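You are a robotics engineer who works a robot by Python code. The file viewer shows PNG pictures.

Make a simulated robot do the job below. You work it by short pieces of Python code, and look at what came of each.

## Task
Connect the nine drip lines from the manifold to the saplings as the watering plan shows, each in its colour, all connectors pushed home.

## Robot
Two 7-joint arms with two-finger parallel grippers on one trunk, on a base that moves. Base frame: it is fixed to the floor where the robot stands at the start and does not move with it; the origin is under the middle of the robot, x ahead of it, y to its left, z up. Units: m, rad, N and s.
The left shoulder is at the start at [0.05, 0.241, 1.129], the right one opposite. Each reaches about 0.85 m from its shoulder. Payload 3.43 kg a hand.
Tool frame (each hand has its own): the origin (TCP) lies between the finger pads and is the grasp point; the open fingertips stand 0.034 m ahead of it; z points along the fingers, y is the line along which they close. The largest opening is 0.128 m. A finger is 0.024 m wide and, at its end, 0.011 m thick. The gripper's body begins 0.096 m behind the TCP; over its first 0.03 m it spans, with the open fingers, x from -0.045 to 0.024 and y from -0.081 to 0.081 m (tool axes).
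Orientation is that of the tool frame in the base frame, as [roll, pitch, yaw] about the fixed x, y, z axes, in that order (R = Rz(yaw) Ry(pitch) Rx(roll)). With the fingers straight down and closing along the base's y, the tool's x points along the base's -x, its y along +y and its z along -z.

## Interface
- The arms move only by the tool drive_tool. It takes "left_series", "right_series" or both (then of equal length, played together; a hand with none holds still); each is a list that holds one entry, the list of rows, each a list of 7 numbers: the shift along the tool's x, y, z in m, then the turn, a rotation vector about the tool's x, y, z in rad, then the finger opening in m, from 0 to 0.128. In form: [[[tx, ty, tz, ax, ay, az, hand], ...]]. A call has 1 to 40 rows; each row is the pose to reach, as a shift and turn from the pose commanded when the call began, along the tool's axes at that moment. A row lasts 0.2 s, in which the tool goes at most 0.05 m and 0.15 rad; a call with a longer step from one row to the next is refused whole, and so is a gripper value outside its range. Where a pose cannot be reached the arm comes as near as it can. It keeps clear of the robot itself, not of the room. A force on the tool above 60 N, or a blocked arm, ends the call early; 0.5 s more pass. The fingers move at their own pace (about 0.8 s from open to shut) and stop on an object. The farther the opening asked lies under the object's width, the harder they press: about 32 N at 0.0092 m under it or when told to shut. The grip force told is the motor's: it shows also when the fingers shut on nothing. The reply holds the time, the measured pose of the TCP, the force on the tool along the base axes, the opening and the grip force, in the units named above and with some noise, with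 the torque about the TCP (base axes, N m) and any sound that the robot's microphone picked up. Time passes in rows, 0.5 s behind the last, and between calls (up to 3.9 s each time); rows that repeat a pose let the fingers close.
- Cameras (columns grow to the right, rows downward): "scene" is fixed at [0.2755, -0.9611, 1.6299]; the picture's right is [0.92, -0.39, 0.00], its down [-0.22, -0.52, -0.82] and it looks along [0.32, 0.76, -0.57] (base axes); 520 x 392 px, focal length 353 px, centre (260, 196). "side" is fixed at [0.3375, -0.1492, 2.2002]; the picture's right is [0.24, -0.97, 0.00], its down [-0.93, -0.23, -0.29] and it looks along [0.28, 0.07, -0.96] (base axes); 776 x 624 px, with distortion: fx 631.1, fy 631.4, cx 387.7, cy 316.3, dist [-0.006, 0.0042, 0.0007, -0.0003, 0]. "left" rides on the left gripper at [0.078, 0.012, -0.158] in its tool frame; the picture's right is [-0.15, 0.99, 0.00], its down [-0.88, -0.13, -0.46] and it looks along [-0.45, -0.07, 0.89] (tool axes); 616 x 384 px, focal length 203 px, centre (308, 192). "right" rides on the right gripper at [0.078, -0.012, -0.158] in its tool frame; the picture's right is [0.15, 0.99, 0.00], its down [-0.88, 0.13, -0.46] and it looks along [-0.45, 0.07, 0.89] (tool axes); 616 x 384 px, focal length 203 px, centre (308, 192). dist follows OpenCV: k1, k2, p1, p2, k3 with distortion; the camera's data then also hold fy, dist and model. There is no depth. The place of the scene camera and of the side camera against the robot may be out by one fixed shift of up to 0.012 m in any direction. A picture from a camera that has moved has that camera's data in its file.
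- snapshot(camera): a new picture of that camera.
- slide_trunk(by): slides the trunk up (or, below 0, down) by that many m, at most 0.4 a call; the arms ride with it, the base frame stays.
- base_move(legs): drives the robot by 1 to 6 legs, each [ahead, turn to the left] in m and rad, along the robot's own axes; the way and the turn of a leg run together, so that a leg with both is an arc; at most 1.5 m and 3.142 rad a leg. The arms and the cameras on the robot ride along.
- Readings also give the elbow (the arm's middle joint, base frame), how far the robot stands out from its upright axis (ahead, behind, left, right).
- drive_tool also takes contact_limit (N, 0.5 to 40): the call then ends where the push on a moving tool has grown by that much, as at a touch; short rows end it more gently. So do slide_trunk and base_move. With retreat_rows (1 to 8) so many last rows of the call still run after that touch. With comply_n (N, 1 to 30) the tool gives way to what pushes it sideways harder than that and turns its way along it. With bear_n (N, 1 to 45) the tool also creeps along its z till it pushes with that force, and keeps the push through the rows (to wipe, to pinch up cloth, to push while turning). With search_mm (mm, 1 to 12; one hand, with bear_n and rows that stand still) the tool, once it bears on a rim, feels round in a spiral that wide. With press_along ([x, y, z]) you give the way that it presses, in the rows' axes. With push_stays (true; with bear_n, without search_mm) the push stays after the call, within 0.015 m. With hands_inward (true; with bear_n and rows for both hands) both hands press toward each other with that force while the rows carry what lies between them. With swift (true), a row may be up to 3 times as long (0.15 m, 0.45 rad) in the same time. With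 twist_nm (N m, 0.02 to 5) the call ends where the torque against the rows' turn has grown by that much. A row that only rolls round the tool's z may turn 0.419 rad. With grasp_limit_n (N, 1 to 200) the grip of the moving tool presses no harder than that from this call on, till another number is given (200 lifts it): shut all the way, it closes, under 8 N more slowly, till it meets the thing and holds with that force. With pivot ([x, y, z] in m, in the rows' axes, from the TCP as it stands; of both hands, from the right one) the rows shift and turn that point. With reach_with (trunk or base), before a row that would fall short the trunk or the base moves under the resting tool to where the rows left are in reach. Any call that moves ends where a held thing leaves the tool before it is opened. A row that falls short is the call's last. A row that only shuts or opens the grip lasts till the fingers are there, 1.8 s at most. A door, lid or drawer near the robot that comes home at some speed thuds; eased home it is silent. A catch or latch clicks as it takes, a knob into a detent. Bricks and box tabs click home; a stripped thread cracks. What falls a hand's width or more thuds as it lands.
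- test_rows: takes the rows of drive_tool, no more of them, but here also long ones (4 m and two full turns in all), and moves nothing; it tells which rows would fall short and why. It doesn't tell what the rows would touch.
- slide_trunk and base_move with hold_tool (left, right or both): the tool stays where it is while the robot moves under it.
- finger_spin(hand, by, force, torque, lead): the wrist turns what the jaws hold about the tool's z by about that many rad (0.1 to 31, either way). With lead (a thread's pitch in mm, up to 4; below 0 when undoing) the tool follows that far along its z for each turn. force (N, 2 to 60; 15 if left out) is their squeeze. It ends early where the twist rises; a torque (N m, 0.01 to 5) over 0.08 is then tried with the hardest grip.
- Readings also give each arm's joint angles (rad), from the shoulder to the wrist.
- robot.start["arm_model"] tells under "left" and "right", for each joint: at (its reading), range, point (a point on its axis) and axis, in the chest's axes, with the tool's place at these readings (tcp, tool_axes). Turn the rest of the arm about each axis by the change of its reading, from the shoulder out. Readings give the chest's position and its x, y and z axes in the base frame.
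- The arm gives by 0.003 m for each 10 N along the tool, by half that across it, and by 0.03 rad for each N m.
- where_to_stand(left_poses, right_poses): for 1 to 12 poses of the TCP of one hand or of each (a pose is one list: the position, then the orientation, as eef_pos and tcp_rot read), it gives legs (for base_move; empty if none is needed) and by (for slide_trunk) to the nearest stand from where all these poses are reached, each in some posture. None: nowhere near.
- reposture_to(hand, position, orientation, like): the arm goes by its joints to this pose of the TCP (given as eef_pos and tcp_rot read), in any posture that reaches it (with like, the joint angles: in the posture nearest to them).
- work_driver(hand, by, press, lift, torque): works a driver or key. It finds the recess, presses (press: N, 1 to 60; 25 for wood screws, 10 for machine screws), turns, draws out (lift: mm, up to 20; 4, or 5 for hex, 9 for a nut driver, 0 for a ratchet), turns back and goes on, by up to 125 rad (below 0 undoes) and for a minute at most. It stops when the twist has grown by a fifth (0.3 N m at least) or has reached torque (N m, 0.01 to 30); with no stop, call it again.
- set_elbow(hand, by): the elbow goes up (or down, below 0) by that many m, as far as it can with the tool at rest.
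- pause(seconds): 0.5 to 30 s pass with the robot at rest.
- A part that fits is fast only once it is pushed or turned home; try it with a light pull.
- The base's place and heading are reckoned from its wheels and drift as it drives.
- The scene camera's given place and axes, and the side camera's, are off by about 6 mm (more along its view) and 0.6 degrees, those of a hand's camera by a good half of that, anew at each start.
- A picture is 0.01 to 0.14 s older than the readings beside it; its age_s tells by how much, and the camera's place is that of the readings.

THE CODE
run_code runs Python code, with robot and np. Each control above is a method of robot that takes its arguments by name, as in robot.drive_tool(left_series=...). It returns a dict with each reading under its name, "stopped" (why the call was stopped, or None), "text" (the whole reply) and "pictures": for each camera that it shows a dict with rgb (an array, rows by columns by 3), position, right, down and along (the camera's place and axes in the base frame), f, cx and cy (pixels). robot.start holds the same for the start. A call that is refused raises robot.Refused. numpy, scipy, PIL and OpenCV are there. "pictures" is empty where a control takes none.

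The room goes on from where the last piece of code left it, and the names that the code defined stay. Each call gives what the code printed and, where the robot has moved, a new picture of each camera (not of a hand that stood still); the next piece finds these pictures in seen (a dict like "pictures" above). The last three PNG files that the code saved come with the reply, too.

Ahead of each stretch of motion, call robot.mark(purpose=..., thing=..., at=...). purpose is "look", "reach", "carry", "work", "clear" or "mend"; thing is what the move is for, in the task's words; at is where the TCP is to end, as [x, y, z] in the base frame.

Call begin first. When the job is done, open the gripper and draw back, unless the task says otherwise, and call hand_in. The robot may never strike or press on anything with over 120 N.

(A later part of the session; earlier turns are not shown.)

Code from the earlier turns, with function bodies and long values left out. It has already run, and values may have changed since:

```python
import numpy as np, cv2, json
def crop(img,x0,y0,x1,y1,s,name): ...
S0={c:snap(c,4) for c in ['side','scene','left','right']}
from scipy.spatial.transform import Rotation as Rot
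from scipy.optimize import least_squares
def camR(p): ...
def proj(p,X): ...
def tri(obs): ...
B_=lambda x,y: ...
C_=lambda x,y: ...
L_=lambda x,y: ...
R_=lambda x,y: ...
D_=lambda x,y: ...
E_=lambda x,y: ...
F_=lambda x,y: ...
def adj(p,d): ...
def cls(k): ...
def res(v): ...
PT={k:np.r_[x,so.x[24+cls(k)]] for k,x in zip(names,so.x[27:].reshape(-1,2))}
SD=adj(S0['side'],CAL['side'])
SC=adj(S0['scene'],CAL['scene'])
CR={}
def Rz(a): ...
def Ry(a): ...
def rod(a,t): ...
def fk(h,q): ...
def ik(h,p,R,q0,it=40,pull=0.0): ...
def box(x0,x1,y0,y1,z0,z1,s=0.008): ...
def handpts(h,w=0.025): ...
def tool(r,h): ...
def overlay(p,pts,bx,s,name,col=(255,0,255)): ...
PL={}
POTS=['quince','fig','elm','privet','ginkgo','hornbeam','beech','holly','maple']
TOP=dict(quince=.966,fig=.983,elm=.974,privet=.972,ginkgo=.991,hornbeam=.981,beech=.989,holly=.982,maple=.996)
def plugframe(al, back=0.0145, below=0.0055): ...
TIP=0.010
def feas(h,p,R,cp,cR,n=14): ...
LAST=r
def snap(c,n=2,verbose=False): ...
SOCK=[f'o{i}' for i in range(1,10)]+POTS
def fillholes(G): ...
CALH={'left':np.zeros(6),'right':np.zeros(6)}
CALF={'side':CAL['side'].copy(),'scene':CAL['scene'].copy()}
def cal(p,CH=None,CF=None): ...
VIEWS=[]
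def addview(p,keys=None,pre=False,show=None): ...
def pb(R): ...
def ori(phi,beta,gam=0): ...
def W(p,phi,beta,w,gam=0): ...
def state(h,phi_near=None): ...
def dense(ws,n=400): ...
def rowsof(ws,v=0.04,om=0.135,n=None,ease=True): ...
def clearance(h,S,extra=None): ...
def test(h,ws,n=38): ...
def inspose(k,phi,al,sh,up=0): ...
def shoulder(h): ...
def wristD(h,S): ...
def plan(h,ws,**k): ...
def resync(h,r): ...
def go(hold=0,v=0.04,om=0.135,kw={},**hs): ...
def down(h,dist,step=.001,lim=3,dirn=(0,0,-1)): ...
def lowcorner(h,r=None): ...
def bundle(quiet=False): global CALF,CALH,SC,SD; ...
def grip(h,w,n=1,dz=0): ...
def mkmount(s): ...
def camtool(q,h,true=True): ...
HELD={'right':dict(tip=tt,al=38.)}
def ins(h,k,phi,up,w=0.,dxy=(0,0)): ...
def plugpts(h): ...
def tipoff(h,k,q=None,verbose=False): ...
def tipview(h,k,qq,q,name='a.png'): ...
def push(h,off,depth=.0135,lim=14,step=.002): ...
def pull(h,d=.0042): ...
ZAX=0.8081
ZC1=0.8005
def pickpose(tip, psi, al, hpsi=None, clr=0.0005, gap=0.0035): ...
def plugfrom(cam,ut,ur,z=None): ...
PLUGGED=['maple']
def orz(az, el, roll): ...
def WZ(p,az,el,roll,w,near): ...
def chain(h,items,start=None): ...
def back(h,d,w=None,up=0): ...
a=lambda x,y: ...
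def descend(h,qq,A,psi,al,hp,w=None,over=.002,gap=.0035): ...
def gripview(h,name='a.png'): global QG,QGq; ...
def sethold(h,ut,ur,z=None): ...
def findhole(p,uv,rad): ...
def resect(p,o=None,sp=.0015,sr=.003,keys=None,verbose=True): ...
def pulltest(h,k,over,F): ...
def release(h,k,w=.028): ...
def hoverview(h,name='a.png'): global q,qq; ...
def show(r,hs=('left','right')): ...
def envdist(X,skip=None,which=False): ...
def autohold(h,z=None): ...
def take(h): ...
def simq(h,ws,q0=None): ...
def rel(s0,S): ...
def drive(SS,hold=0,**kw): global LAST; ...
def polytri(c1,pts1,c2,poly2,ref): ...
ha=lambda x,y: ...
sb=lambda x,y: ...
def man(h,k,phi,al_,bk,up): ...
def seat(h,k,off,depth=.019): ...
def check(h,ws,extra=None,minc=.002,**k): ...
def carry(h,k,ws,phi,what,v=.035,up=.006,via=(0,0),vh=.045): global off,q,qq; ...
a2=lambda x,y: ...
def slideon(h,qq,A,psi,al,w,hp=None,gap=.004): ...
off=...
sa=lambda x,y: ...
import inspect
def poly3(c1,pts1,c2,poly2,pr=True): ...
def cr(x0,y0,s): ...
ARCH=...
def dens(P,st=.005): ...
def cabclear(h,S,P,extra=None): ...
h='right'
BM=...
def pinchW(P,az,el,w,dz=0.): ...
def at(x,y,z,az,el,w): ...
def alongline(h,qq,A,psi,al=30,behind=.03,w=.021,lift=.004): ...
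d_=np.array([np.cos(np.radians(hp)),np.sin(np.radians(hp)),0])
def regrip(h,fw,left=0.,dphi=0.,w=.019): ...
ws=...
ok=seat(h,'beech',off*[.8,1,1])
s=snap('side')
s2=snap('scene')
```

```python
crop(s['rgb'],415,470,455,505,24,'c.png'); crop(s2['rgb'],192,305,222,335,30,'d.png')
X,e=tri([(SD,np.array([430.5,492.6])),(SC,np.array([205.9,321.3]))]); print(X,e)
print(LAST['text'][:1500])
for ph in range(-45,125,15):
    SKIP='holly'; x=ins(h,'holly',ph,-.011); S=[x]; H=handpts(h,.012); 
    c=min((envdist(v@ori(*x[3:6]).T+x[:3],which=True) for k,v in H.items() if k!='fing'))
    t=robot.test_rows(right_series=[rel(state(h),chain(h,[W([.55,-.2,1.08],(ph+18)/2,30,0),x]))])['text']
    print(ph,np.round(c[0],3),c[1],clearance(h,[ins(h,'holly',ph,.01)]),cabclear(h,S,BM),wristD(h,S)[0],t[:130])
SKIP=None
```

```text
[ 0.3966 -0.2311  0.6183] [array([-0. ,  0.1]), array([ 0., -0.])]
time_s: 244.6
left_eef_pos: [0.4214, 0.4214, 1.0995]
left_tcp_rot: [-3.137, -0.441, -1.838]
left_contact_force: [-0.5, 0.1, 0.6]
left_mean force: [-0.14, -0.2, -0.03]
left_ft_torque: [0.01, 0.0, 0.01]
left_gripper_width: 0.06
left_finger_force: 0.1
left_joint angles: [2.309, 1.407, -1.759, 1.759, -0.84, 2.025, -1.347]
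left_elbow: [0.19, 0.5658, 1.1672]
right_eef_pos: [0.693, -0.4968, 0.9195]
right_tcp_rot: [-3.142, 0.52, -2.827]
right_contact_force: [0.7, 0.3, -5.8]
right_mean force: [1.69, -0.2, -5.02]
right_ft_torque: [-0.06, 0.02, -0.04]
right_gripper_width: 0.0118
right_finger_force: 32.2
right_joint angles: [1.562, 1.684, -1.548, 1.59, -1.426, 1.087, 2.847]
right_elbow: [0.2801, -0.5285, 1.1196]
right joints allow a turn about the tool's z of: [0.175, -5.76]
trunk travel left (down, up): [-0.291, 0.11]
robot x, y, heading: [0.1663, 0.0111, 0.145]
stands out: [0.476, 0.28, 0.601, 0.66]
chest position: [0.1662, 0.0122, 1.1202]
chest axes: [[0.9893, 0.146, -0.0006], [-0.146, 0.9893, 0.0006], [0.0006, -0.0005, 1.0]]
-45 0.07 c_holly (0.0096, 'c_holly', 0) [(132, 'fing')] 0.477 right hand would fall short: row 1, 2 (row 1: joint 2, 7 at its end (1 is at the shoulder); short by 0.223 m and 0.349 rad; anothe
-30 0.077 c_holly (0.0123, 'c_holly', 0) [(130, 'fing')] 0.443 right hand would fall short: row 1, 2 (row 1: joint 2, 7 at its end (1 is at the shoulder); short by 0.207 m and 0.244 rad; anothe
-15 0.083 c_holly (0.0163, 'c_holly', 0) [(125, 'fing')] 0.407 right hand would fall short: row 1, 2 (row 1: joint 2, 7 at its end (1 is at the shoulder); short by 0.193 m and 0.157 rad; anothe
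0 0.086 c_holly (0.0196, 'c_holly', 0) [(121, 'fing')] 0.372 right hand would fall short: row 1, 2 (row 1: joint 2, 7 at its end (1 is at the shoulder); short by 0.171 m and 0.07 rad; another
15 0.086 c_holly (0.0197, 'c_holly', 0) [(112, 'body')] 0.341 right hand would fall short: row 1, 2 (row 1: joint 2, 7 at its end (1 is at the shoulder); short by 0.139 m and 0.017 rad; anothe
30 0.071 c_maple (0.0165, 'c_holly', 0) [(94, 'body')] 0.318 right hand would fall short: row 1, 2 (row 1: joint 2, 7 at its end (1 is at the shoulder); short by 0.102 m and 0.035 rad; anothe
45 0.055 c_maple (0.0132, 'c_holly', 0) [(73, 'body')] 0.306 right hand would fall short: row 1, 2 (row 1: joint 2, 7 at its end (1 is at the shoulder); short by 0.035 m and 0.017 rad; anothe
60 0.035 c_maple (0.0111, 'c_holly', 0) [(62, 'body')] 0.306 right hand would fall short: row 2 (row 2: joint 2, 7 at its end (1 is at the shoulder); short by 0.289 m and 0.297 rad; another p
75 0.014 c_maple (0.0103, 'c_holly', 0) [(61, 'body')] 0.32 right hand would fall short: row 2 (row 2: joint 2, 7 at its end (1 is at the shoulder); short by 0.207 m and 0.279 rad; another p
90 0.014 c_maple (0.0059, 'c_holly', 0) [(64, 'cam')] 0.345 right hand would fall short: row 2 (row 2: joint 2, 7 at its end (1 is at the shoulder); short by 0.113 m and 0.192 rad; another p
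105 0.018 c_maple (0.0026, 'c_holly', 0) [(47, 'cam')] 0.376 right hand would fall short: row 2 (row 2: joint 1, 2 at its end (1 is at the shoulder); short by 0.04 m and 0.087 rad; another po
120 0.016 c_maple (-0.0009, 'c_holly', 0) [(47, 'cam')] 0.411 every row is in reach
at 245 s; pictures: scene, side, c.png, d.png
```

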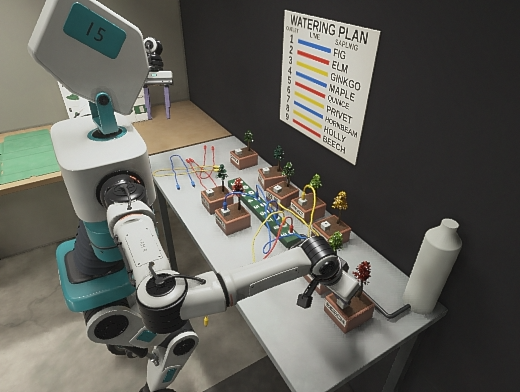

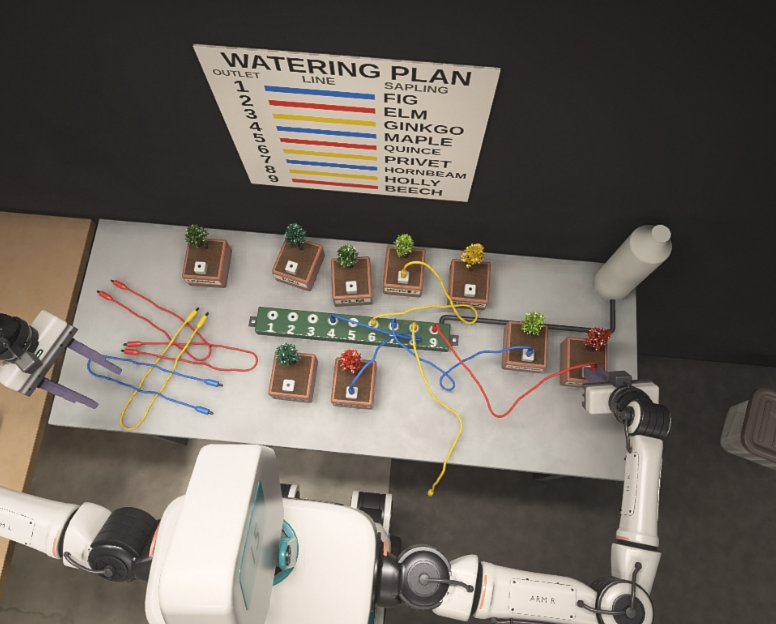

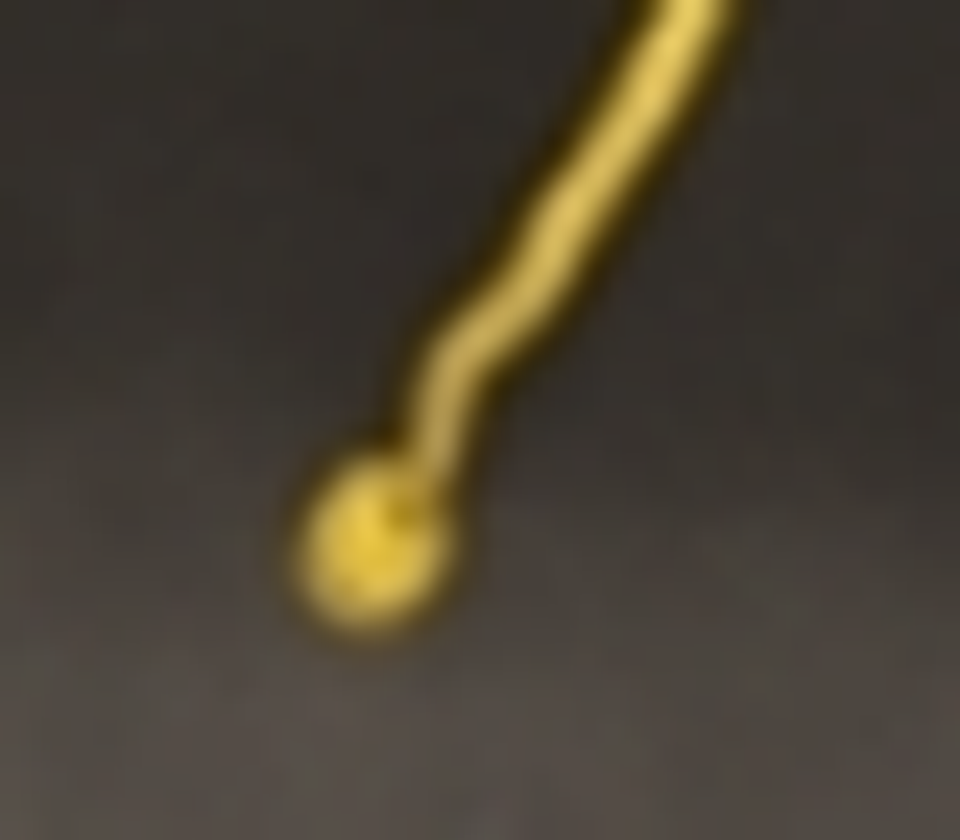

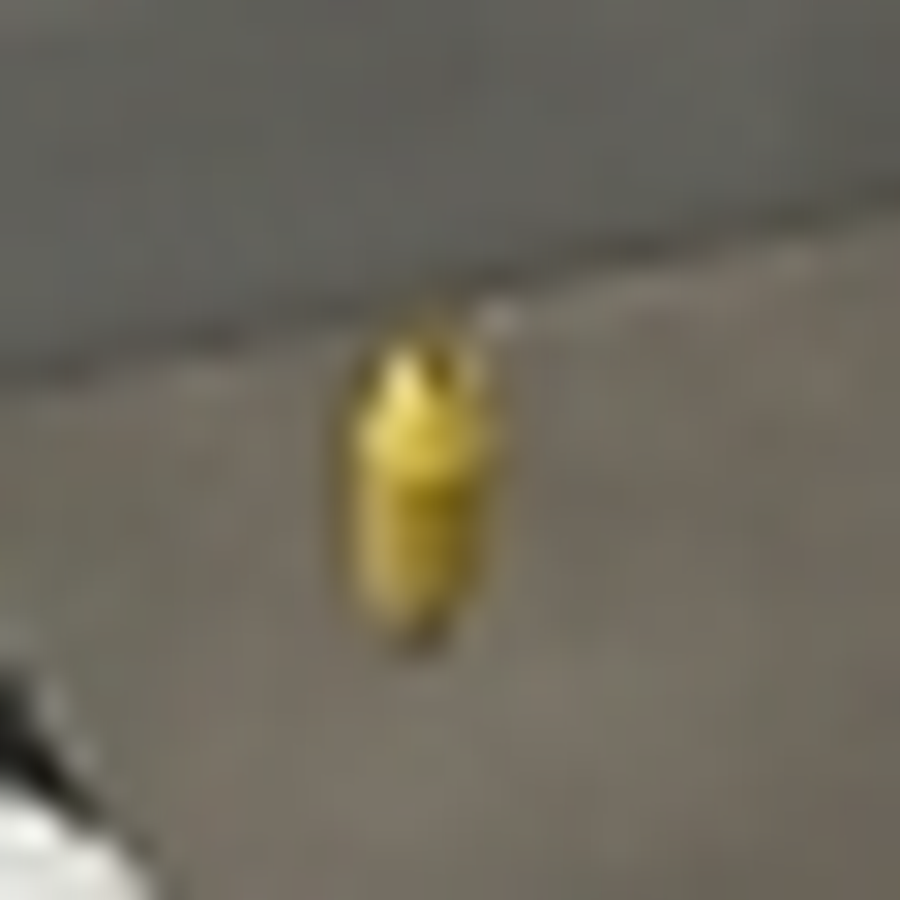

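```python
c_=cr(415,470,24); d_=cr(192,305,30)
Xr,_=tri([(SD,np.array(c_(403,510))),(SC,np.array(d_(432,365)))]); Xs,_=tri([(SD,np.array(c_(358,572))),(SC,np.array(d_(420,590)))]); print(Xr,Xs,(Xs-Xr)/np.linalg.norm(Xs-Xr))
E0=np.array([.324,.625]); E1=np.array([.515,-.653]); en=np.array([-(E1-E0)[1],(E1-E0)[0]]); en/=np.linalg.norm(en); print(en)
def tabclear(h,S):
    best=9
    for x in S:
        X=np.vstack(list(handpts(h,max(x[6],.012)).values()))@ori(*x[3:6]).T+x[:3]
        q_=np.c_[-(X[:,:2]-E0)@en,np.maximum(X[:,2]-.802,.72-X[:,2])]
        best=min(best,(np.linalg.norm(np.maximum(q_,0),axis=1)+np.minimum(q_.max(1),0)).min())
    return round(best,3)
TIPY=Xr+(Xs-Xr)/np.linalg.norm(Xs-Xr)*.044
def hang(ph,al,w=.03,d=0): 
    sh,dd=plugframe(al,0.024*np.sin(np.radians(al))+.004,ZAX-ZC1); R=ori(ph,al); return W(TIPY-R@(sh+dd*TIP)-R[:,2]*d,ph,al,w)
for ph in(30,45,60,75):
    x=hang(ph,30); w1=W([.58,-.5,1.0],20,30,.03); w2=W([.37,-.42,.93],ph,30,.03); w3=hang(ph,30,d=.12)
    t=robot.test_rows(right_series=[rel(state(h),chain(h,[w1,w2,w3,x]))])['text']; print(ph,x[:3],tabclear(h,[x,w3]),wristD(h,[w1,w2,w3,x]),t[:250])
```

```text
[ 0.3996 -0.2322  0.6398] [ 0.3948 -0.2314  0.6014] [-0.1239  0.0205 -0.9921]
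[0.989  0.1478]
30 [ 0.377  -0.2412  0.6456] 0.077 (np.float64(0.202), np.float64(0.398)) right hand would fall short: row 2, 3, 4 (row 2: joint 2 at its end (1 is at the shoulder); short by 0.056 m and 0.035 rad; another posture of the arm reaches the last pose; with reach_with the robot looks for a place from which the rows are in reach
45 [ 0.3801 -0.2453  0.6456] 0.056 (np.float64(0.225), np.float64(0.398)) right hand would fall short: row 2, 3, 4 (row 2: joint 2, 6 at its end (1 is at the shoulder); short by 0.038 m and 0.07 rad; another posture of the arm reaches the last pose; with reach_with the robot looks for a place from which the rows are in rea
60 [ 0.3842 -0.2485  0.6456] 0.035 (np.float64(0.252), np.float64(0.398)) right hand would fall short: row 2, 3, 4 (row 2: joint 2 at its end (1 is at the shoulder); short by 0.011 m and 0.035 rad; another posture of the arm reaches the last pose; with reach_with the robot looks for a place from which the rows are in reach
75 [ 0.389  -0.2504  0.6456] 0.015 (np.float64(0.278), np.float64(0.398)) every row is in reach
at 245 s; pictures: scene, side
```

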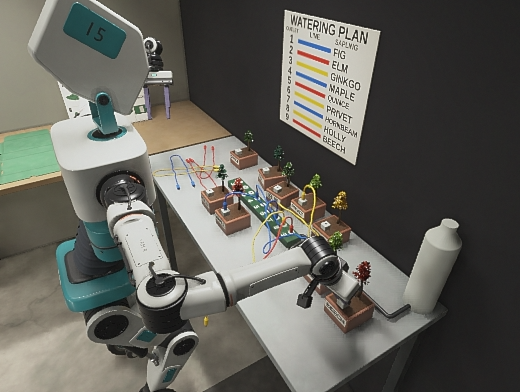

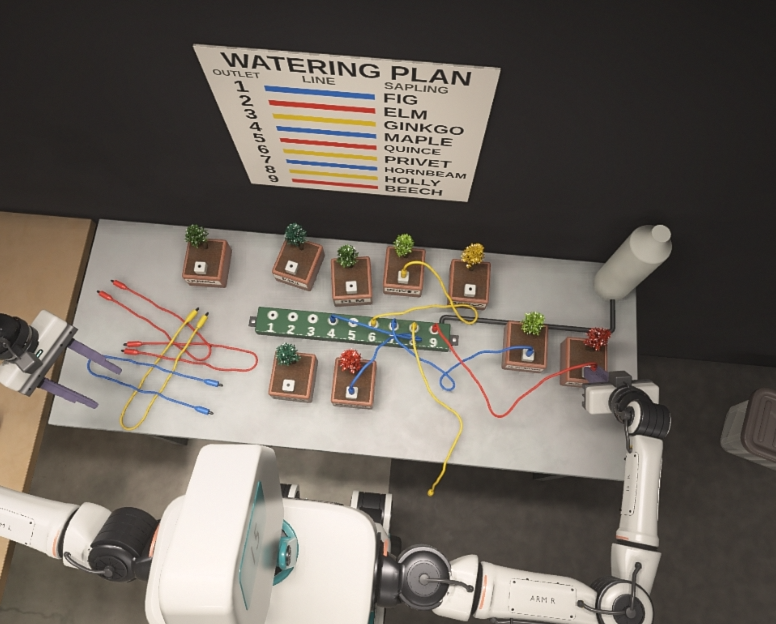

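```python
def holly(ph,al,up):
    sh,dd=plugframe(al,0.024*np.sin(np.radians(al))+.004,ZAX-ZC1); R=ori(ph,al); return W(PT['holly']+[0,0,up]-R@(sh+dd*TIP),ph,al,0)
np.set_printoptions(precision=3,suppress=True,linewidth=160)
for ph,al,ph2 in((70,30,95),(70,30,102),(70,30,108),(70,34,102),(70,26,102)):
    x=hang(ph,al); w1=W([.60,-.52,1.0],35,30,.03); w2=W([.39,-.42,.90],ph+3,al,.03); w3=hang(ph,al,d=.10); w3[0]-=.004
    up1=W([.385,-.265,.76],ph+5,al,0); up2=W([.40,-.24,.90],90,al,0); up3=W([.47,-.08,1.02],ph2+8,al,0); up4=holly(ph2+4,al,.08)
    ws=chain(h,[w1,w2,w3,x,up1,up2,up3,up4,holly(ph2,al,.006),holly(ph2,al,-.018)])
    t=robot.test_rows(right_series=[rel(state(h),ws)])['text']; SKIP='holly'
    print(ph,al,ph2,tabclear(h,ws[1:6]),[wristD(h,[w])[0] for w in ws],clearance(h,[holly(ph2,al,u) for u in(.03,.02,.01,.006)]),clearance(h,[holly(ph2,al,-.008)]),t[:200]); SKIP=None
Q=simq(h,ws); print(Q[::4]); print([j['range'] for j in robot.start['arm_model']['right']['joints']] if 'joints' in robot.start['arm_model']['right'] else robot.start['arm_model']['right'])
print(CR['holly'],TOP['holly'],CR['maple'],TOP['maple'])
```

```text
70 30 95 0.022 [np.float64(0.455), np.float64(0.331), np.float64(0.274), np.float64(0.32), np.float64(0.246), np.float64(0.204), np.float64(0.268), np.float64(0.376), np.float64(0.356), np.float64(0.355)] (0.0035, 'c_holly', 1) (0.0036, 'c_holly', 0) right hand would fall short: row 6, 7, 8, 9, 10 (row 6: joint 4 at its end (1 is at the shoulder); short by 0.102 m and 0.192 rad; another posture of the arm reaches the last pose; with reach_with the
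70 30 102 0.022 [np.float64(0.455), np.float64(0.331), np.float64(0.274), np.float64(0.32), np.float64(0.246), np.float64(0.204), np.float64(0.281), np.float64(0.391), np.float64(0.371), np.float64(0.37)] (0.0019, 'c_holly', 1) (0.002, 'c_holly', 0) right hand would fall short: row 6, 7, 8, 9, 10 (row 6: joint 4 at its end (1 is at the shoulder); short by 0.102 m and 0.192 rad; another posture of the arm reaches the last pose; with reach_with the
70 30 108 0.022 [np.float64(0.455), np.float64(0.331), np.float64(0.274), np.float64(0.32), np.float64(0.246), np.float64(0.204), np.float64(0.292), np.float64(0.404), np.float64(0.385), np.float64(0.384)] (0.0011, 'c_holly', 3) (0.0011, 'c_holly', 0) right hand would fall short: row 6, 7, 8, 9, 10 (row 6: joint 4 at its end (1 is at the shoulder); short by 0.102 m and 0.192 rad; another posture of the arm reaches the last pose; with reach_with the
70 34 102 0.026 [np.float64(0.455), np.float64(0.343), np.float64(0.295), np.float64(0.333), np.float64(0.259), np.float64(0.215), np.float64(0.281), np.float64(0.384), np.float64(0.365), np.float64(0.365)] (0.0023, 'c_holly', 3) (0.0023, 'c_holly', 0) right hand would fall short: row 6, 7, 8 (row 6: joint 4 at its end (1 is at the shoulder); short by 0.06 m and 0.105 rad; another posture of the arm reaches the last pose; with reach_with the robot l
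70 26 102 0.018 [np.float64(0.455), np.float64(0.319), np.float64(0.254), np.float64(0.308), np.float64(0.234), np.float64(0.194), np.float64(0.281), np.float64(0.398), np.float64(0.378), np.float64(0.377)] (0.0018, 'c_holly', 3) (0.0018, 'c_holly', 0) right hand would fall short: row 6, 7, 8, 9, 10 (row 6: joint 4 at its end (1 is at the shoulder); short by 0.128 m and 0.227 rad; another posture of the arm reaches the last pose; with reach_with the
[[ 1.583  1.709 -1.515  1.591 -1.4    1.144  2.793  0.   ]
 [ 1.676  1.964 -1.374  1.651 -1.185  1.535  2.279  0.   ]
 [ 1.675  2.309 -1.504  2.004 -1.12   1.614  1.841  0.   ]
 [ 1.648  2.5   -1.92   2.375 -1.393  1.261  1.841  0.   ]
 [ 1.522  1.997 -2.565  2.348 -2.056  0.501  2.433  0.   ]
 [ 1.102  1.972 -2.059  2.463 -1.872  0.509  2.378  0.   ]
 [ 0.025  2.566 -0.764  2.513 -0.116  0.579  1.038  0.024]
 [ 0.058  2.542  0.05   2.43  -0.188  0.85   1.646  0.   ]
 [-0.634  2.565  0.899  2.107 -0.566  0.85   2.332  0.   ]
 [-1.152  2.566  1.245  2.062 -1.173  0.813  2.846  0.037]]
{'at': [2.77176, 0.61505, -1.91934, 1.51337, -0.61662, 2.00992, -2.19719], 'range': [[-1.15192, 2.96706], [-0.40143, 2.56563], [-2.56563, 2.56563], [0.03491, 2.51327], [-2.86234, 2.86234], [-2.00713, 2.00713], [-3.00197, 3.00197]], 'point': [[0.05, -0.1767, 0.0], [0.05, -0.2411, 0.0], [0.0775, -0.2948, 0.0708], [0.1518, -0.4047, 0.2437], [0.208, -0.3467, 0.2993], [0.3163, -0.1971, 0.3861], [0.3163, -0.1971, 0.3311]], 'axis': [[0.0, -1.0, 0.0], [0.9324, 0.0, -0.3614], [0.2952, -0.577, 0.7615], [-0.8051, 0.2789, 0.5234], [0.5305, 0.7333, 0.4253], [-0.8102, 0.5862, 0.0], [0.0001, 0.0001, -1.0]], 'slides': [False, False, False, False, False, False, False], 'tcp': [0.3163, -0.1971, 0.1501], 'tool_axes': [[-1.0, 0.0, -0.0001], [0.0, 1.0, 0.0001], [0.0001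, 0.0001, -1.0]]}
[0.58  0.131 0.947] 0.982 [0.597 0.    0.956] 0.996
at 245 s; pictures: scene, side
```

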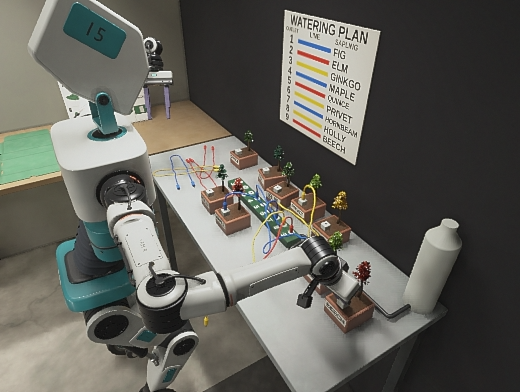

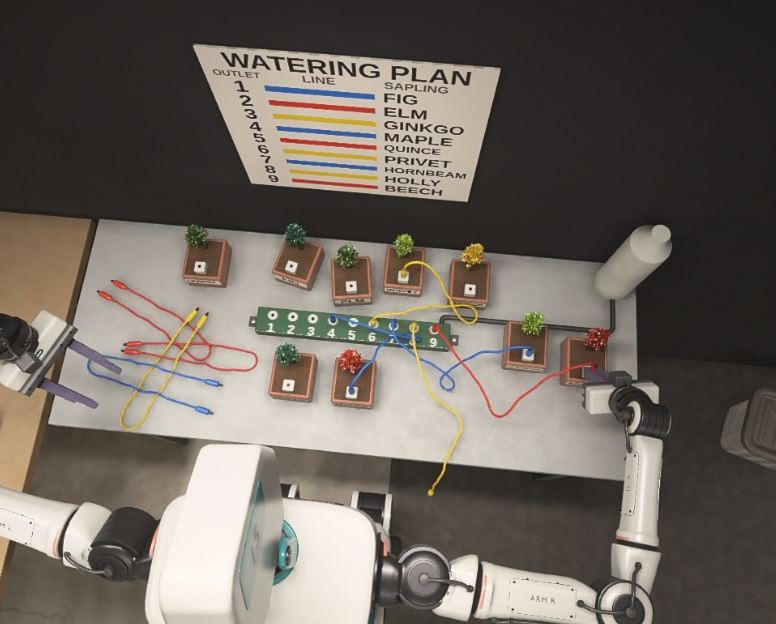

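```python
BC=np.array([.1663,.0111,0])
def emu(ws,deg,ahead=0.):
    # poses as the robot would see them after turning by deg (and driving 'ahead' after the turn)
    Rz=Rot.from_euler('z',-deg,degrees=True).as_matrix(); out=[]; hd=np.array([np.cos(.145),np.sin(.145),0])
    for x in ws:
        y=np.array(x,float); y[:3]=BC+Rz@(y[:3]-BC)-hd*ahead; y[3]-=deg; out.append(y)
    return out
for deg in(-22,-27,-32):
  for ph,al,ph2 in((62,30,75),(62,30,82),(62,30,90)):
    x=hang(ph,al); w1=W([.62,-.50,1.0],30,30,.03); w2=W([.36,-.42,.88],ph,al,.03); w3=hang(ph,al,d=.10); w3[0]-=.004
    up1=W([.385,-.27,.76],ph+8,al+5,0); up2=W([.41,-.26,.89],85,al+12,0); up3=W([.50,-.10,1.02],ph2+8,al+8,0); up4=holly(ph2+4,al,.08)
    ws=[w1]+emu([w2,w3,x,up1,up2,up3,up4,holly(ph2,al,.006),holly(ph2,al,-.018)],deg); ws=chain(h,ws)
    t=robot.test_rows(right_series=[rel(state(h),ws)])['text']
    print(deg,ph,al,ph2,[float(wristD(h,[w])[0]) for w in ws],t[:150])
```

```text
-22 62 30 75 [0.44, 0.327, 0.284, 0.341, 0.295, 0.305, 0.335, 0.42, 0.403, 0.403] every row is in reach
-22 62 30 82 [0.44, 0.327, 0.284, 0.341, 0.295, 0.305, 0.352, 0.433, 0.415, 0.415] every row is in reach
-22 62 30 90 [0.44, 0.327, 0.284, 0.341, 0.295, 0.305, 0.372, 0.449, 0.431, 0.431] every row is in reach
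-27 62 30 75 [0.44, 0.338, 0.297, 0.353, 0.309, 0.323, 0.356, 0.437, 0.42, 0.42] every row is in reach
-27 62 30 82 [0.44, 0.338, 0.297, 0.353, 0.309, 0.323, 0.373, 0.45, 0.433, 0.432] every row is in reach
-27 62 30 90 [0.44, 0.338, 0.297, 0.353, 0.309, 0.323, 0.393, 0.466, 0.449, 0.448] every row is in reach
-32 62 30 75 [0.44, 0.352, 0.311, 0.366, 0.325, 0.342, 0.376, 0.453, 0.437, 0.436] every row is in reach
-32 62 30 82 [0.44, 0.352, 0.311, 0.366, 0.325, 0.342, 0.394, 0.466, 0.449, 0.449] every row is in reach
-32 62 30 90 [0.44, 0.352, 0.311, 0.366, 0.325, 0.342, 0.413, 0.483, 0.466, 0.465] every row is in reach
at 245 s; pictures: scene, side
```

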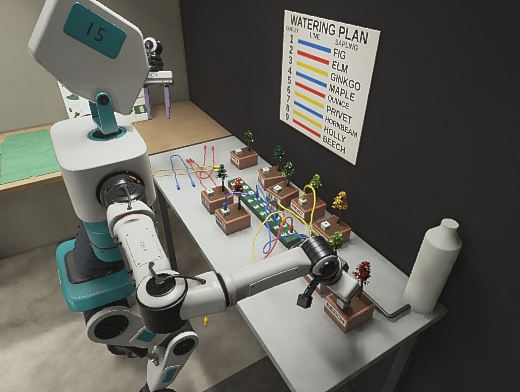

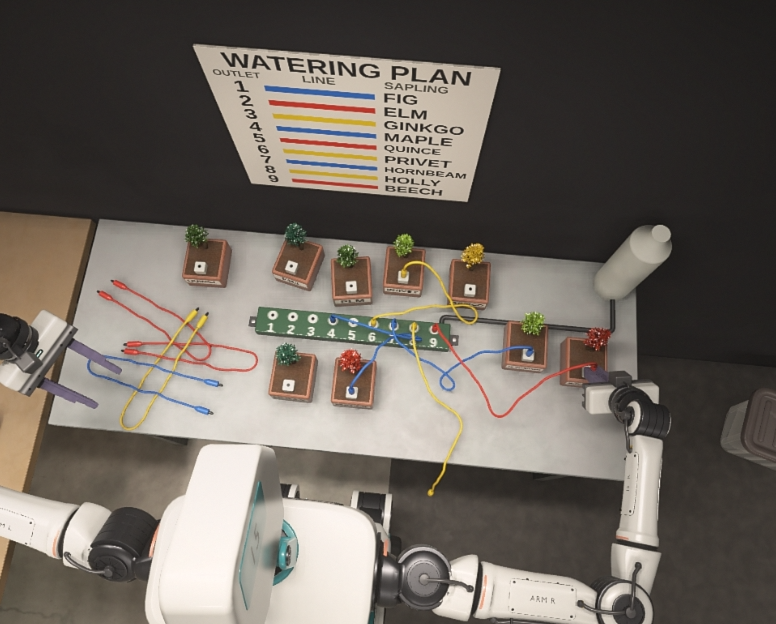

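```python
HELD['left']=dict(tip=np.array([.0071,0,.053]),al=30.)
print(PL)
for deg in(-22,-27,-32):
    out=[]
    for k,phs in dict(o1=(-60,),o2=(-80,),o3=(-85,),o5=(-82,),fig=(-30,30),elm=(-30,),quince=(0,-40),ginkgo=(-20,-45)).items():
        for ph in phs: out.append((k,ph,float(wristD('left',emu([ins('left',k,ph,0)],deg))[0])))
    for k,v in PL.items():
        tip=np.array(v[0]); 
        if tip[1]>.2: out.append((k,round(float(v[1])),float(wristD('left',emu([W(pickpose(tip,v[1],30)[0],v[1]-180,-60,.02)],deg))[0])))
    print(deg,out)
```

```text
{'Bm1': (array([0.467, 0.133, 0.808]), np.float64(103.37513863368186)), 'Bm2': (array([0.428, 0.124, 0.808]), np.float64(103.38997965509766)), 'Bl1': (array([0.503, 0.28 , 0.808]), np.float64(-90.11474381047033)), 'Bl2': (array([0.438, 0.281, 0.808]), np.float64(-92.4386008637231)), 'Ra1': (array([0.677, 0.615, 0.808]), np.float64(77.99597694068986)), 'Ra2': (array([0.644, 0.637, 0.808]), np.float64(76.62583597433658)), 'Rb1': (array([0.537, 0.531, 0.808]), np.float64(107.54181275394933)), 'Rb2': (array([0.523, 0.53 , 0.808]), np.float64(98.37308008729211)), 'Yl1': (array([0.663, 0.393, 0.808]), np.float64(-21.93085370520025)), 'Yl2': (array([0.657, 0.368, 0.808]), np.float64(-14.54117180995145)), 'Ya1': (array([ 0.482, -0.218,  0.808]), np.float64(98.26562661830299)), 'Ya2': (array([ 0.521, -0.218,  0.808]), np.float64(95.86603497766323)), 'Yb1': (array([ 0.569, -0.236,  0.808]), np.float64(102.256065332937)), 'Yb2': (array([ 0.608, -0.233,  0.808]), np.float64(98.75065326690756)), 'Rr1': (array([ 0.663, -0.24 ,  0.808]), np.float64(63.411590115739216)), 'Rr2': (array([ 0.689, -0.245,  0.808]), np.float64(72.5210754556144)), 'Br1': (array([ 0.69 , -0.583,  0.808]), np.float64(-70.94077043597976)), 'Br2': (array([ 0.694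, -0.561,  0.808]), np.float64(-82.88974229464132))}
-22 [('o1', -60, 0.356), ('o2', -80, 0.4), ('o3', -85, 0.413), ('o5', -82, 0.424), ('fig', -30, 0.398), ('fig', 30, 0.412), ('elm', -30, 0.4), ('quince', 0, 0.365), ('quince', -40, 0.438), ('ginkgo', -20, 0.583), ('ginkgo', -45, 0.575), ('Bl1', -90, 0.416), ('Bl2', -92, 0.389), ('Ra1', 78, 0.414), ('Ra2', 77, 0.391), ('Rb1', 108, 0.387), ('Rb2', 98, 0.339), ('Yl1', -22, 0.344), ('Yl2', -15, 0.298)]
-27 [('o1', -60, 0.341), ('o2', -80, 0.383), ('o3', -85, 0.395), ('o5', -82, 0.403), ('fig', -30, 0.38), ('fig', 30, 0.391), ('elm', -30, 0.379), ('quince', 0, 0.353), ('quince', -40, 0.429), ('ginkgo', -20, 0.562), ('ginkgo', -45, 0.554), ('Bl1', -90, 0.413), ('Bl2', -92, 0.388), ('Ra1', 78, 0.402), ('Ra2', 77, 0.38), ('Rb1', 108, 0.372), ('Rb2', 98, 0.325), ('Yl1', -22, 0.343), ('Yl2', -15, 0.296)]
-32 [('o1', -60, 0.328), ('o2', -80, 0.368), ('o3', -85, 0.378), ('o5', -82, 0.384), ('fig', -30, 0.363), ('fig', 30, 0.37), ('elm', -30, 0.358), ('quince', 0, 0.343), ('quince', -40, 0.422), ('ginkgo', -20, 0.541), ('ginkgo', -45, 0.533), ('Bl1', -90, 0.413), ('Bl2', -92, 0.391), ('Ra1', 78, 0.391), ('Ra2', 77, 0.372), ('Rb1', 108, 0.359), ('Rb2', 98, 0.312), ('Yl1', -22, 0.346), ('Yl2', -15, 0.298)]
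at 245 s; pictures: none, as the robot has not moved
```

```python
w1=W([.625,-.515,1.0],34,30,.03)
ws=chain(h,[back(h,.04,w=.028),w1]); SKIP='beech'; okc=check(h,ws); SKIP=None
if okc:
    release(h,'beech'); go(right=ws)
    pL0=snap('left'); pR0=snap('right')
    robot.mark(purpose='reach',thing='hanging connector of the yellow line (turning the base toward it and the Ginkgo)',at=[.384,-.249,.646])
    r=robot.base_move(legs=[[0,-.49]]); LAST=r; print(r['text'])
    for hh in('left','right'): resync(hh,r)
```

```text
right rows 6 wristD [0.449, 0.463] clear (0.042, 'c_beech', 0) | every row is in reach
released 0.0278 [0.3, -0.3, 0.9] None
t 248.2 right [ 0.625 -0.515  0.997] [34.3 30.4 -0.1] F [0.5, 0.4, 0.5] w 0.0305 q [1.64, 1.81, -1.36, 1.56, -1.25, 1.43, 2.45]
time_s: 250.1
left_eef_pos: [0.5832, 0.2525, 1.1008]
left_tcp_rot: [-3.139, -0.442, -2.33]
left_contact_force: [0.1, -0.2, 0.5]
left_ft_torque: [0.01, -0.03, -0.04]
left_gripper_width: 0.06
left_finger_force: 0.0
left_joint angles: [2.389, 1.4, -1.843, 1.756, -0.829, 2.019, -1.354]
left_elbow: [0.4475, 0.4873, 1.1643]
right_eef_pos: [0.3196, -0.6698, 0.9978]
right_tcp_rot: [-3.138, 0.529, -3.042]
right_contact_force: [0.2, -1.0, -0.6]
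right_ft_torque: [0.01, 0.03, -0.03]
right_gripper_width: 0.0305
right_finger_force: 0.1
right_joint angles: [1.644, 1.81, -1.358, 1.56, -1.26, 1.44, 2.468]
right_elbow: [-0.0253, -0.5001, 1.1182]
trunk travel left (down, up): [-0.289, 0.112]
robot x, y, heading: [0.1674, 0.0132, -0.345]
stands out: [0.413, 0.28, 0.602, 0.687]
chest position: [0.165, 0.0133, 1.1183]
chest axes: [[0.9407, -0.3394, -0.0001], [0.3394, 0.9407, -0.0001], [0.0001, 0.0001, 1.0]]
at 250 s; pictures: scene, right, left, side
```

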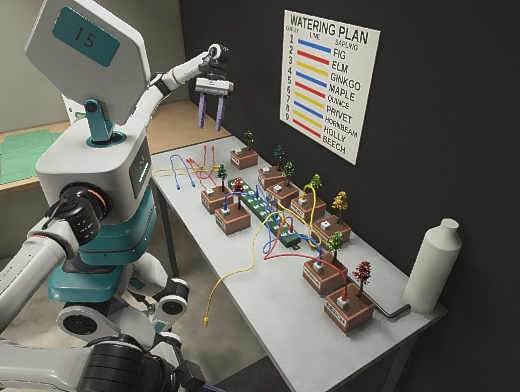

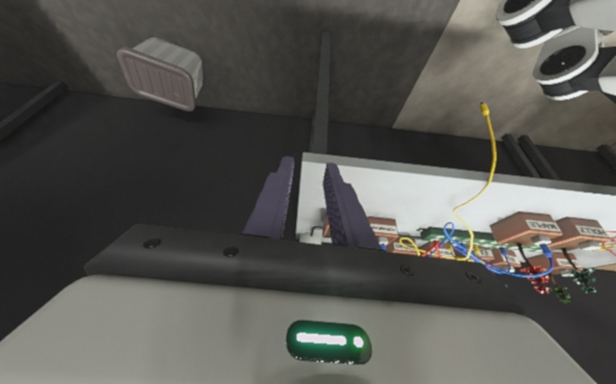

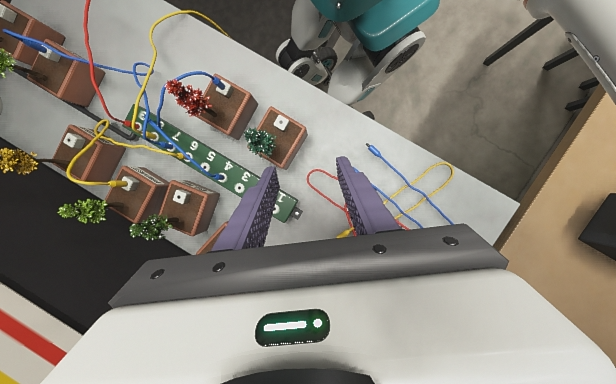

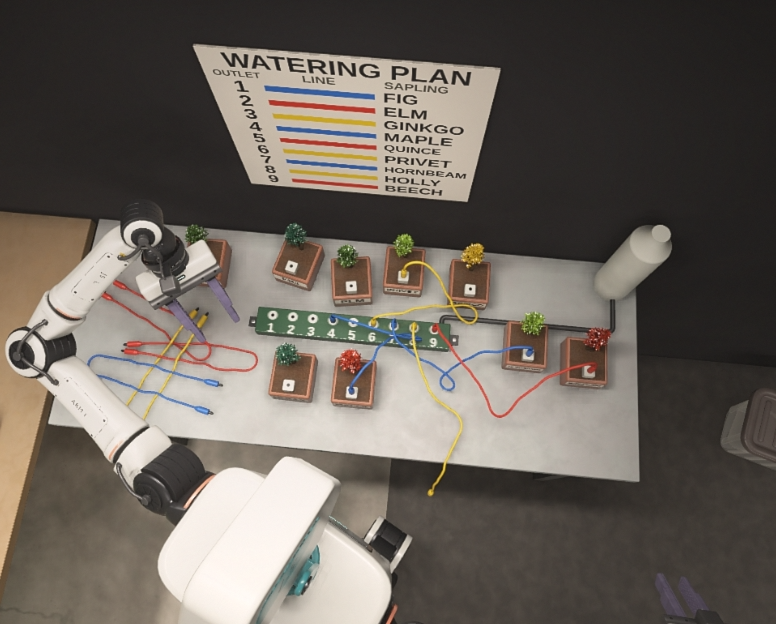

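```python
pL=snap('left',4); pR=snap('right',4)
for p in(pL0,pL):
    q_=cal(p); print({k:np.round(u-proj(q_,PT[k])[0],2).tolist() for k in SOCK if k not in PLUGGED and (PT[k]-q_['position'])@q_['along']>.1 for u in [findhole(p,proj(q_,PT[k])[0],0.003*p['f']/((PT[k]-q_['position'])@q_['along']))] if u is not None})
crop(pR['rgb'],420,80,580,280,6,'b.png'); s2=snap('scene',4); crop(s2['rgb'],190,255,270,335,12,'d.png'); s=snap('side',4)
print(CALH)
```

```text
{'o1': [0.13, 0.39], 'o2': [0.21, 0.42], 'o3': [0.18, 0.4], 'o5': [0.38, 0.47], 'quince': [-0.01, 0.26], 'fig': [0.27, 0.35], 'elm': [0.39, 0.48], 'holly': [0.26, 0.78]}
{'o3': [-0.31, -0.78], 'elm': [-0.34, -0.85], 'ginkgo': [-0.6, -1.0], 'holly': [-0.31, -0.76]}
{'left': array([ 0.002,  0.001,  0.   , -0.004,  0.002,  0.002]), 'right': array([-0.001,  0.003,  0.006, -0.001,  0.002,  0.002])}
at 250 s; pictures: b.png, d.png
```

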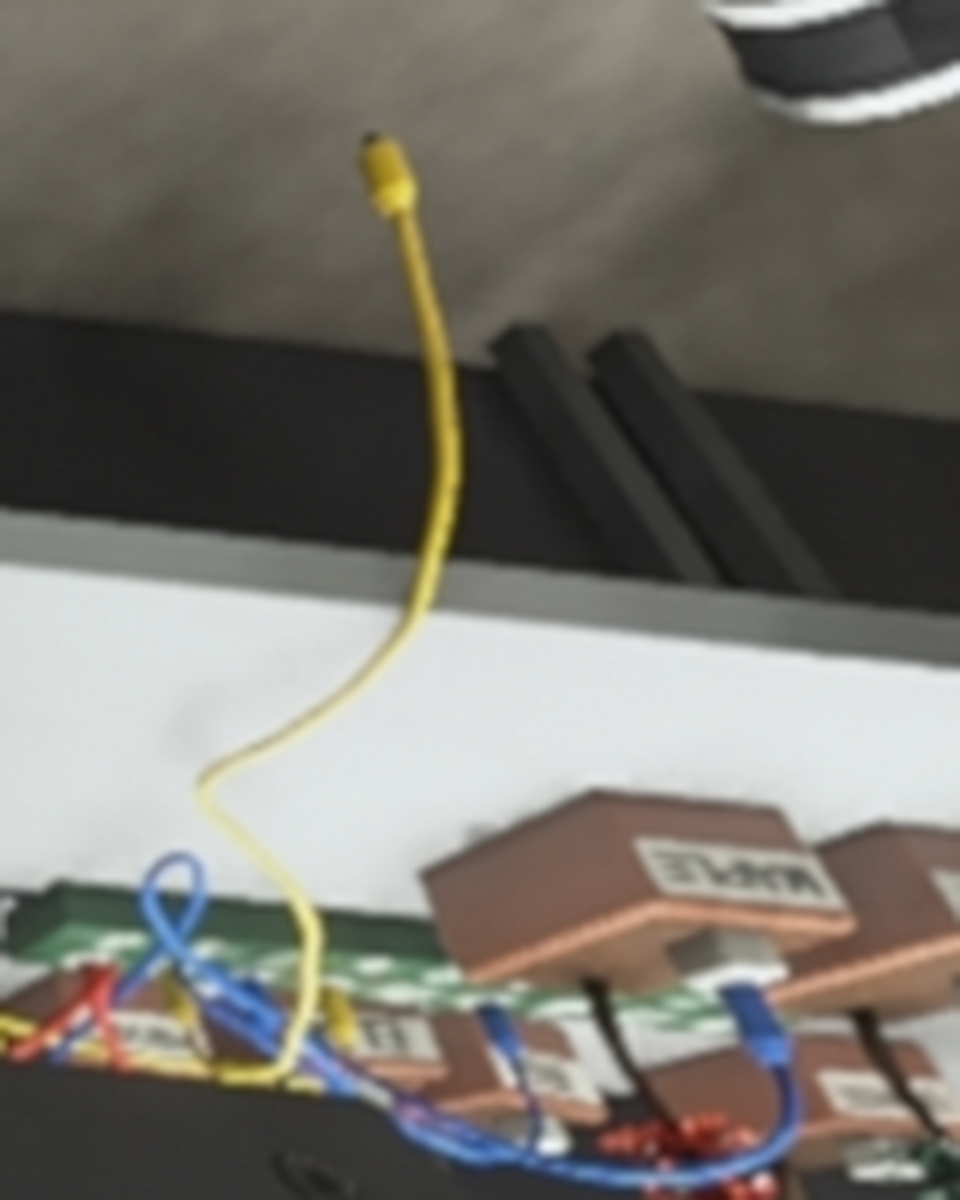

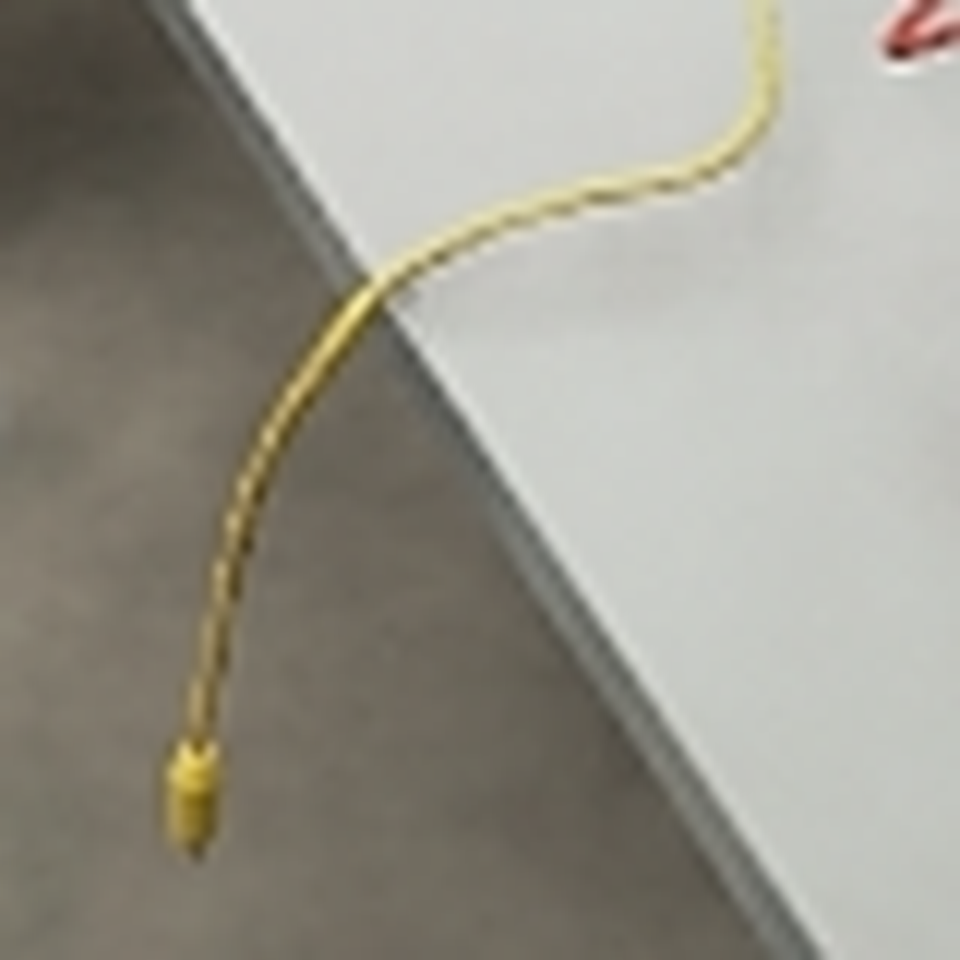

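```python
for V in VIEWS: V['ep']=0 if V['pre'] else 1
def addv(p,ep=2):
    addview(p,keys=[k for k in SOCK if k not in PLUGGED]); VIEWS[-1]['ep']=ep
def bundle2(quiet=True):
    global CALH,CALF,SD,SC
    hv=[i for i,v in enumerate(VIEWS) if v['p']['cam'] in CALH]
    def unpack(v):
        CF={'side':v[0:6],'scene':v[6:12]}; CH={'left':v[12:18],'right':v[18:24]}
        m=v[24:29]; P={f'o{i+1}':np.r_[m[0]+np.sin(m[2])*m[3]*(i-4),m[1]-np.cos(m[2])*m[3]*(i-4),m[4]] for i in range(9)}
        for i,k in enumerate(POTS): P[k]=np.r_[v[30+2*i:32+2*i],v[29]]
        return CF,CH,P,v[48:54].reshape(2,3),v[54:].reshape(-1,6)
    def res(v):
        CF,CH,P,pre,dv=unpack(v); r=[]
        for i,V in enumerate(VIEWS):
            q=cal(V['p'],CH,CF)
            if i in hv:
                q=adj(q,dv[hv.index(i)])
                if V['ep']<2: e=pre[V['ep']]; d=q['position']-BC; q=adj(q,np.r_[e[0]-e[2]*d[1],e[1]+e[2]*d[0],0,0,0,e[2]])
            if V['o']: r+=list(((proj(q,[P[k] for k in V['o']])-np.array(list(V['o'].values())))/(0.08 if V['p']['cam']=='side' else 0.12)).ravel())
        for c in CF: r+=list(CF[c][:3]/.01)+list(CF[c][3:]/.01)
        for c in CH: r+=list(CH[c][:3]/.003)+list(CH[c][3:]/.005)
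        r+=list((pre/[.003,.003,.006]).ravel())+list((dv/[.0008,.0008,.0008,.0012,.0012,.0012]).ravel())
        return np.array(r)
    v0=np.r_[CALF['side'],CALF['scene'],CALH['left'],CALH['right'],PT['o5'][:2],.148,.046,PT['o5'][2],PT['elm'][2],np.ravel([PT[k][:2] for k in POTS]),np.zeros(6+6*len(hv))]
    so=least_squares(res,v0,x_scale=.001,max_nfev=6); so=least_squares(res,so.x,loss='soft_l1',f_scale=2,x_scale=.001,max_nfev=8); CALF,CALH,P,pre,dv=unpack(so.x)
    print('cost',round(so.cost,1),'n',len(so.fun),'change mm',{k:np.round((P[k]-PT[k])*1000,1).tolist() for k in SOCK}); print('pre',pre*1000,'mount',CALH['left']*1000,CALH['right']*1000)
    for k in POTS: CR[k]=CR[k]+(P[k]-PT[k])
    PT.update(P); SD=cal(S0['side']); SC=cal(S0['scene'])
import copy
BK=copy.deepcopy((PT,CR,CALH,CALF,SD,SC))
print([(V['p']['cam'],V['ep'],len(V['o'])) for V in VIEWS])
addv(pL0,1); addv(pL,2); bundle2()
```

```text
[('side', 1, 17), ('scene', 1, 14), ('left', 1, 12), ('right', 1, 14), ('left', 0, 3), ('right', 0, 2), ('left', 1, 15), ('right', 1, 9), ('right', 1, 5), ('right', 1, 5), ('right', 1, 9), ('right', 1, 7)]
left {'o1': (0.1, 0.4), 'o2': (0.2, 0.4), 'o3': (0.2, 0.4), 'o5': (0.4, 0.5), 'quince': (-0.0, 0.3), 'fig': (0.3, 0.4), 'elm': (0.4, 0.5), 'holly': (0.3, 0.8)}
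left {'o3': (-0.3, -0.8), 'elm': (-0.3, -0.8), 'ginkgo': (-0.6, -1.0), 'holly': (-0.3, -0.8)}
cost 35.9 n 350 change mm {'o1': [-1.0, -1.2, -0.1], 'o2': [-1.0, -1.2, -0.1], 'o3': [-1.0, -1.2, -0.1], 'o4': [-1.1, -1.2, -0.1], 'o5': [-1.1, -1.2, -0.1], 'o6': [-1.1, -1.2, -0.1], 'o7': [-1.1, -1.2, -0.1], 'o8': [-1.2, -1.2, -0.1], 'o9': [-1.2, -1.2, -0.1], 'quince': [-0.9, -1.2, -0.2], 'fig': [-1.0, -1.2, -0.2], 'elm': [-1.1, -1.2, -0.2], 'privet': [-1.1, -1.2, -0.2], 'ginkgo': [-1.2, -1.3, -0.2], 'hornbeam': [-31646.5, 7170.0, -0.2], 'beech': [-1.4, -1.2, -0.2], 'holly': [-1.0, -1.0, -0.2], 'maple': [-1.1, -1.1, -0.2]}
pre [[ 0.491 -0.034  0.594]
 [-1.181 -0.957 -0.695]] mount [ 1.527  0.95   0.147 -3.342  2.186  1.907] [-1.268  2.639  5.844 -1.366  2.081  1.47 ]
at 250 s; pictures: none, as the robot has not moved
```

```python
PT['hornbeam']=BK[0]['hornbeam']+[-.0013,-.0012,0]; CR['hornbeam']=BK[1]['hornbeam']+[-.0013,-.0012,0]
src=inspect.getsource(bundle2).replace("        return np.array(r)","        r+=list((v[30:48]-v0[30:48])/.02)\n        return np.array(r)"); exec(src)
qR=cal(pR); b_=cr(420,80,6); d_=cr(190,255,12); c_=cr(415,470,24)
Xr,e=tri([(SD,np.array(c_(403,510))),(SC,np.array(d_(197,750))),(qR,np.array(b_(399,203)))]); print(Xr,e)
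Xt,e=tri([(SD,np.array(c_(345,590))),(SC,np.array(d_(193,858))),(qR,np.array(b_(368,134)))]); print(Xt,e,np.linalg.norm(Xt-Xr),(Xt-Xr)/np.linalg.norm(Xt-Xr))
TIPY=Xr+(Xt-Xr)/np.linalg.norm(Xt-Xr)*.044
YH=poly3(SC,[d_(*u) for u in[(205,700),(220,600),(245,500),(300,385),(375,290),(500,220)]],SD,[(431.8,491.2),(433,486),(437,481.5),(444,469),(446,461),(452,447),(460,431)])
h='right'; ph=62; x=hang(ph,30,w=.034); w3=hang(ph,30,w=.034,d=.07); w2=W([.34,-.40,.83],52,30,.034); w1=W([.325,-.55,.94],25,30,.032)
ws=chain(h,[w1,w2,w3]); okc=check(h,ws+chain(h,[x],ws[-1])); S=plan(h,ws+chain(h,[x],ws[-1])); print(tabclear(h,S),cabclear(h,S[-6:],YH))
```

```text
[ 0.398 -0.233  0.637] [array([-0.3,  0.2]), array([-0.2,  0.2]), array([-0.6,  0.6])]
[ 0.393 -0.232  0.594] [array([ 0.3, -0.6]), array([-0.5, -0.3]), array([-0.2, -0.3])] 0.04338283840059941 [-0.119  0.01  -0.993]
   [ 0.402 -0.232  0.656] miss 0.0
   [ 0.409 -0.231  0.693] miss 0.1
   [ 0.418 -0.234  0.733] miss 0.1
   [ 0.435 -0.238  0.773] miss 0.1
   [ 0.455 -0.24   0.802] miss 0.0
   [ 0.487 -0.244  0.819] miss 0.1
right rows 17 wristD [0.298, 0.453] clear (0.2533, 'plug_maple', 15) | every row is in reach
0.034 [(86, 'fing'), (60, 'fing'), (35, 'fing'), (17, 'fing'), (17, 'fing'), (16, 'fing')]
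at 250 s; pictures: scene, side
```

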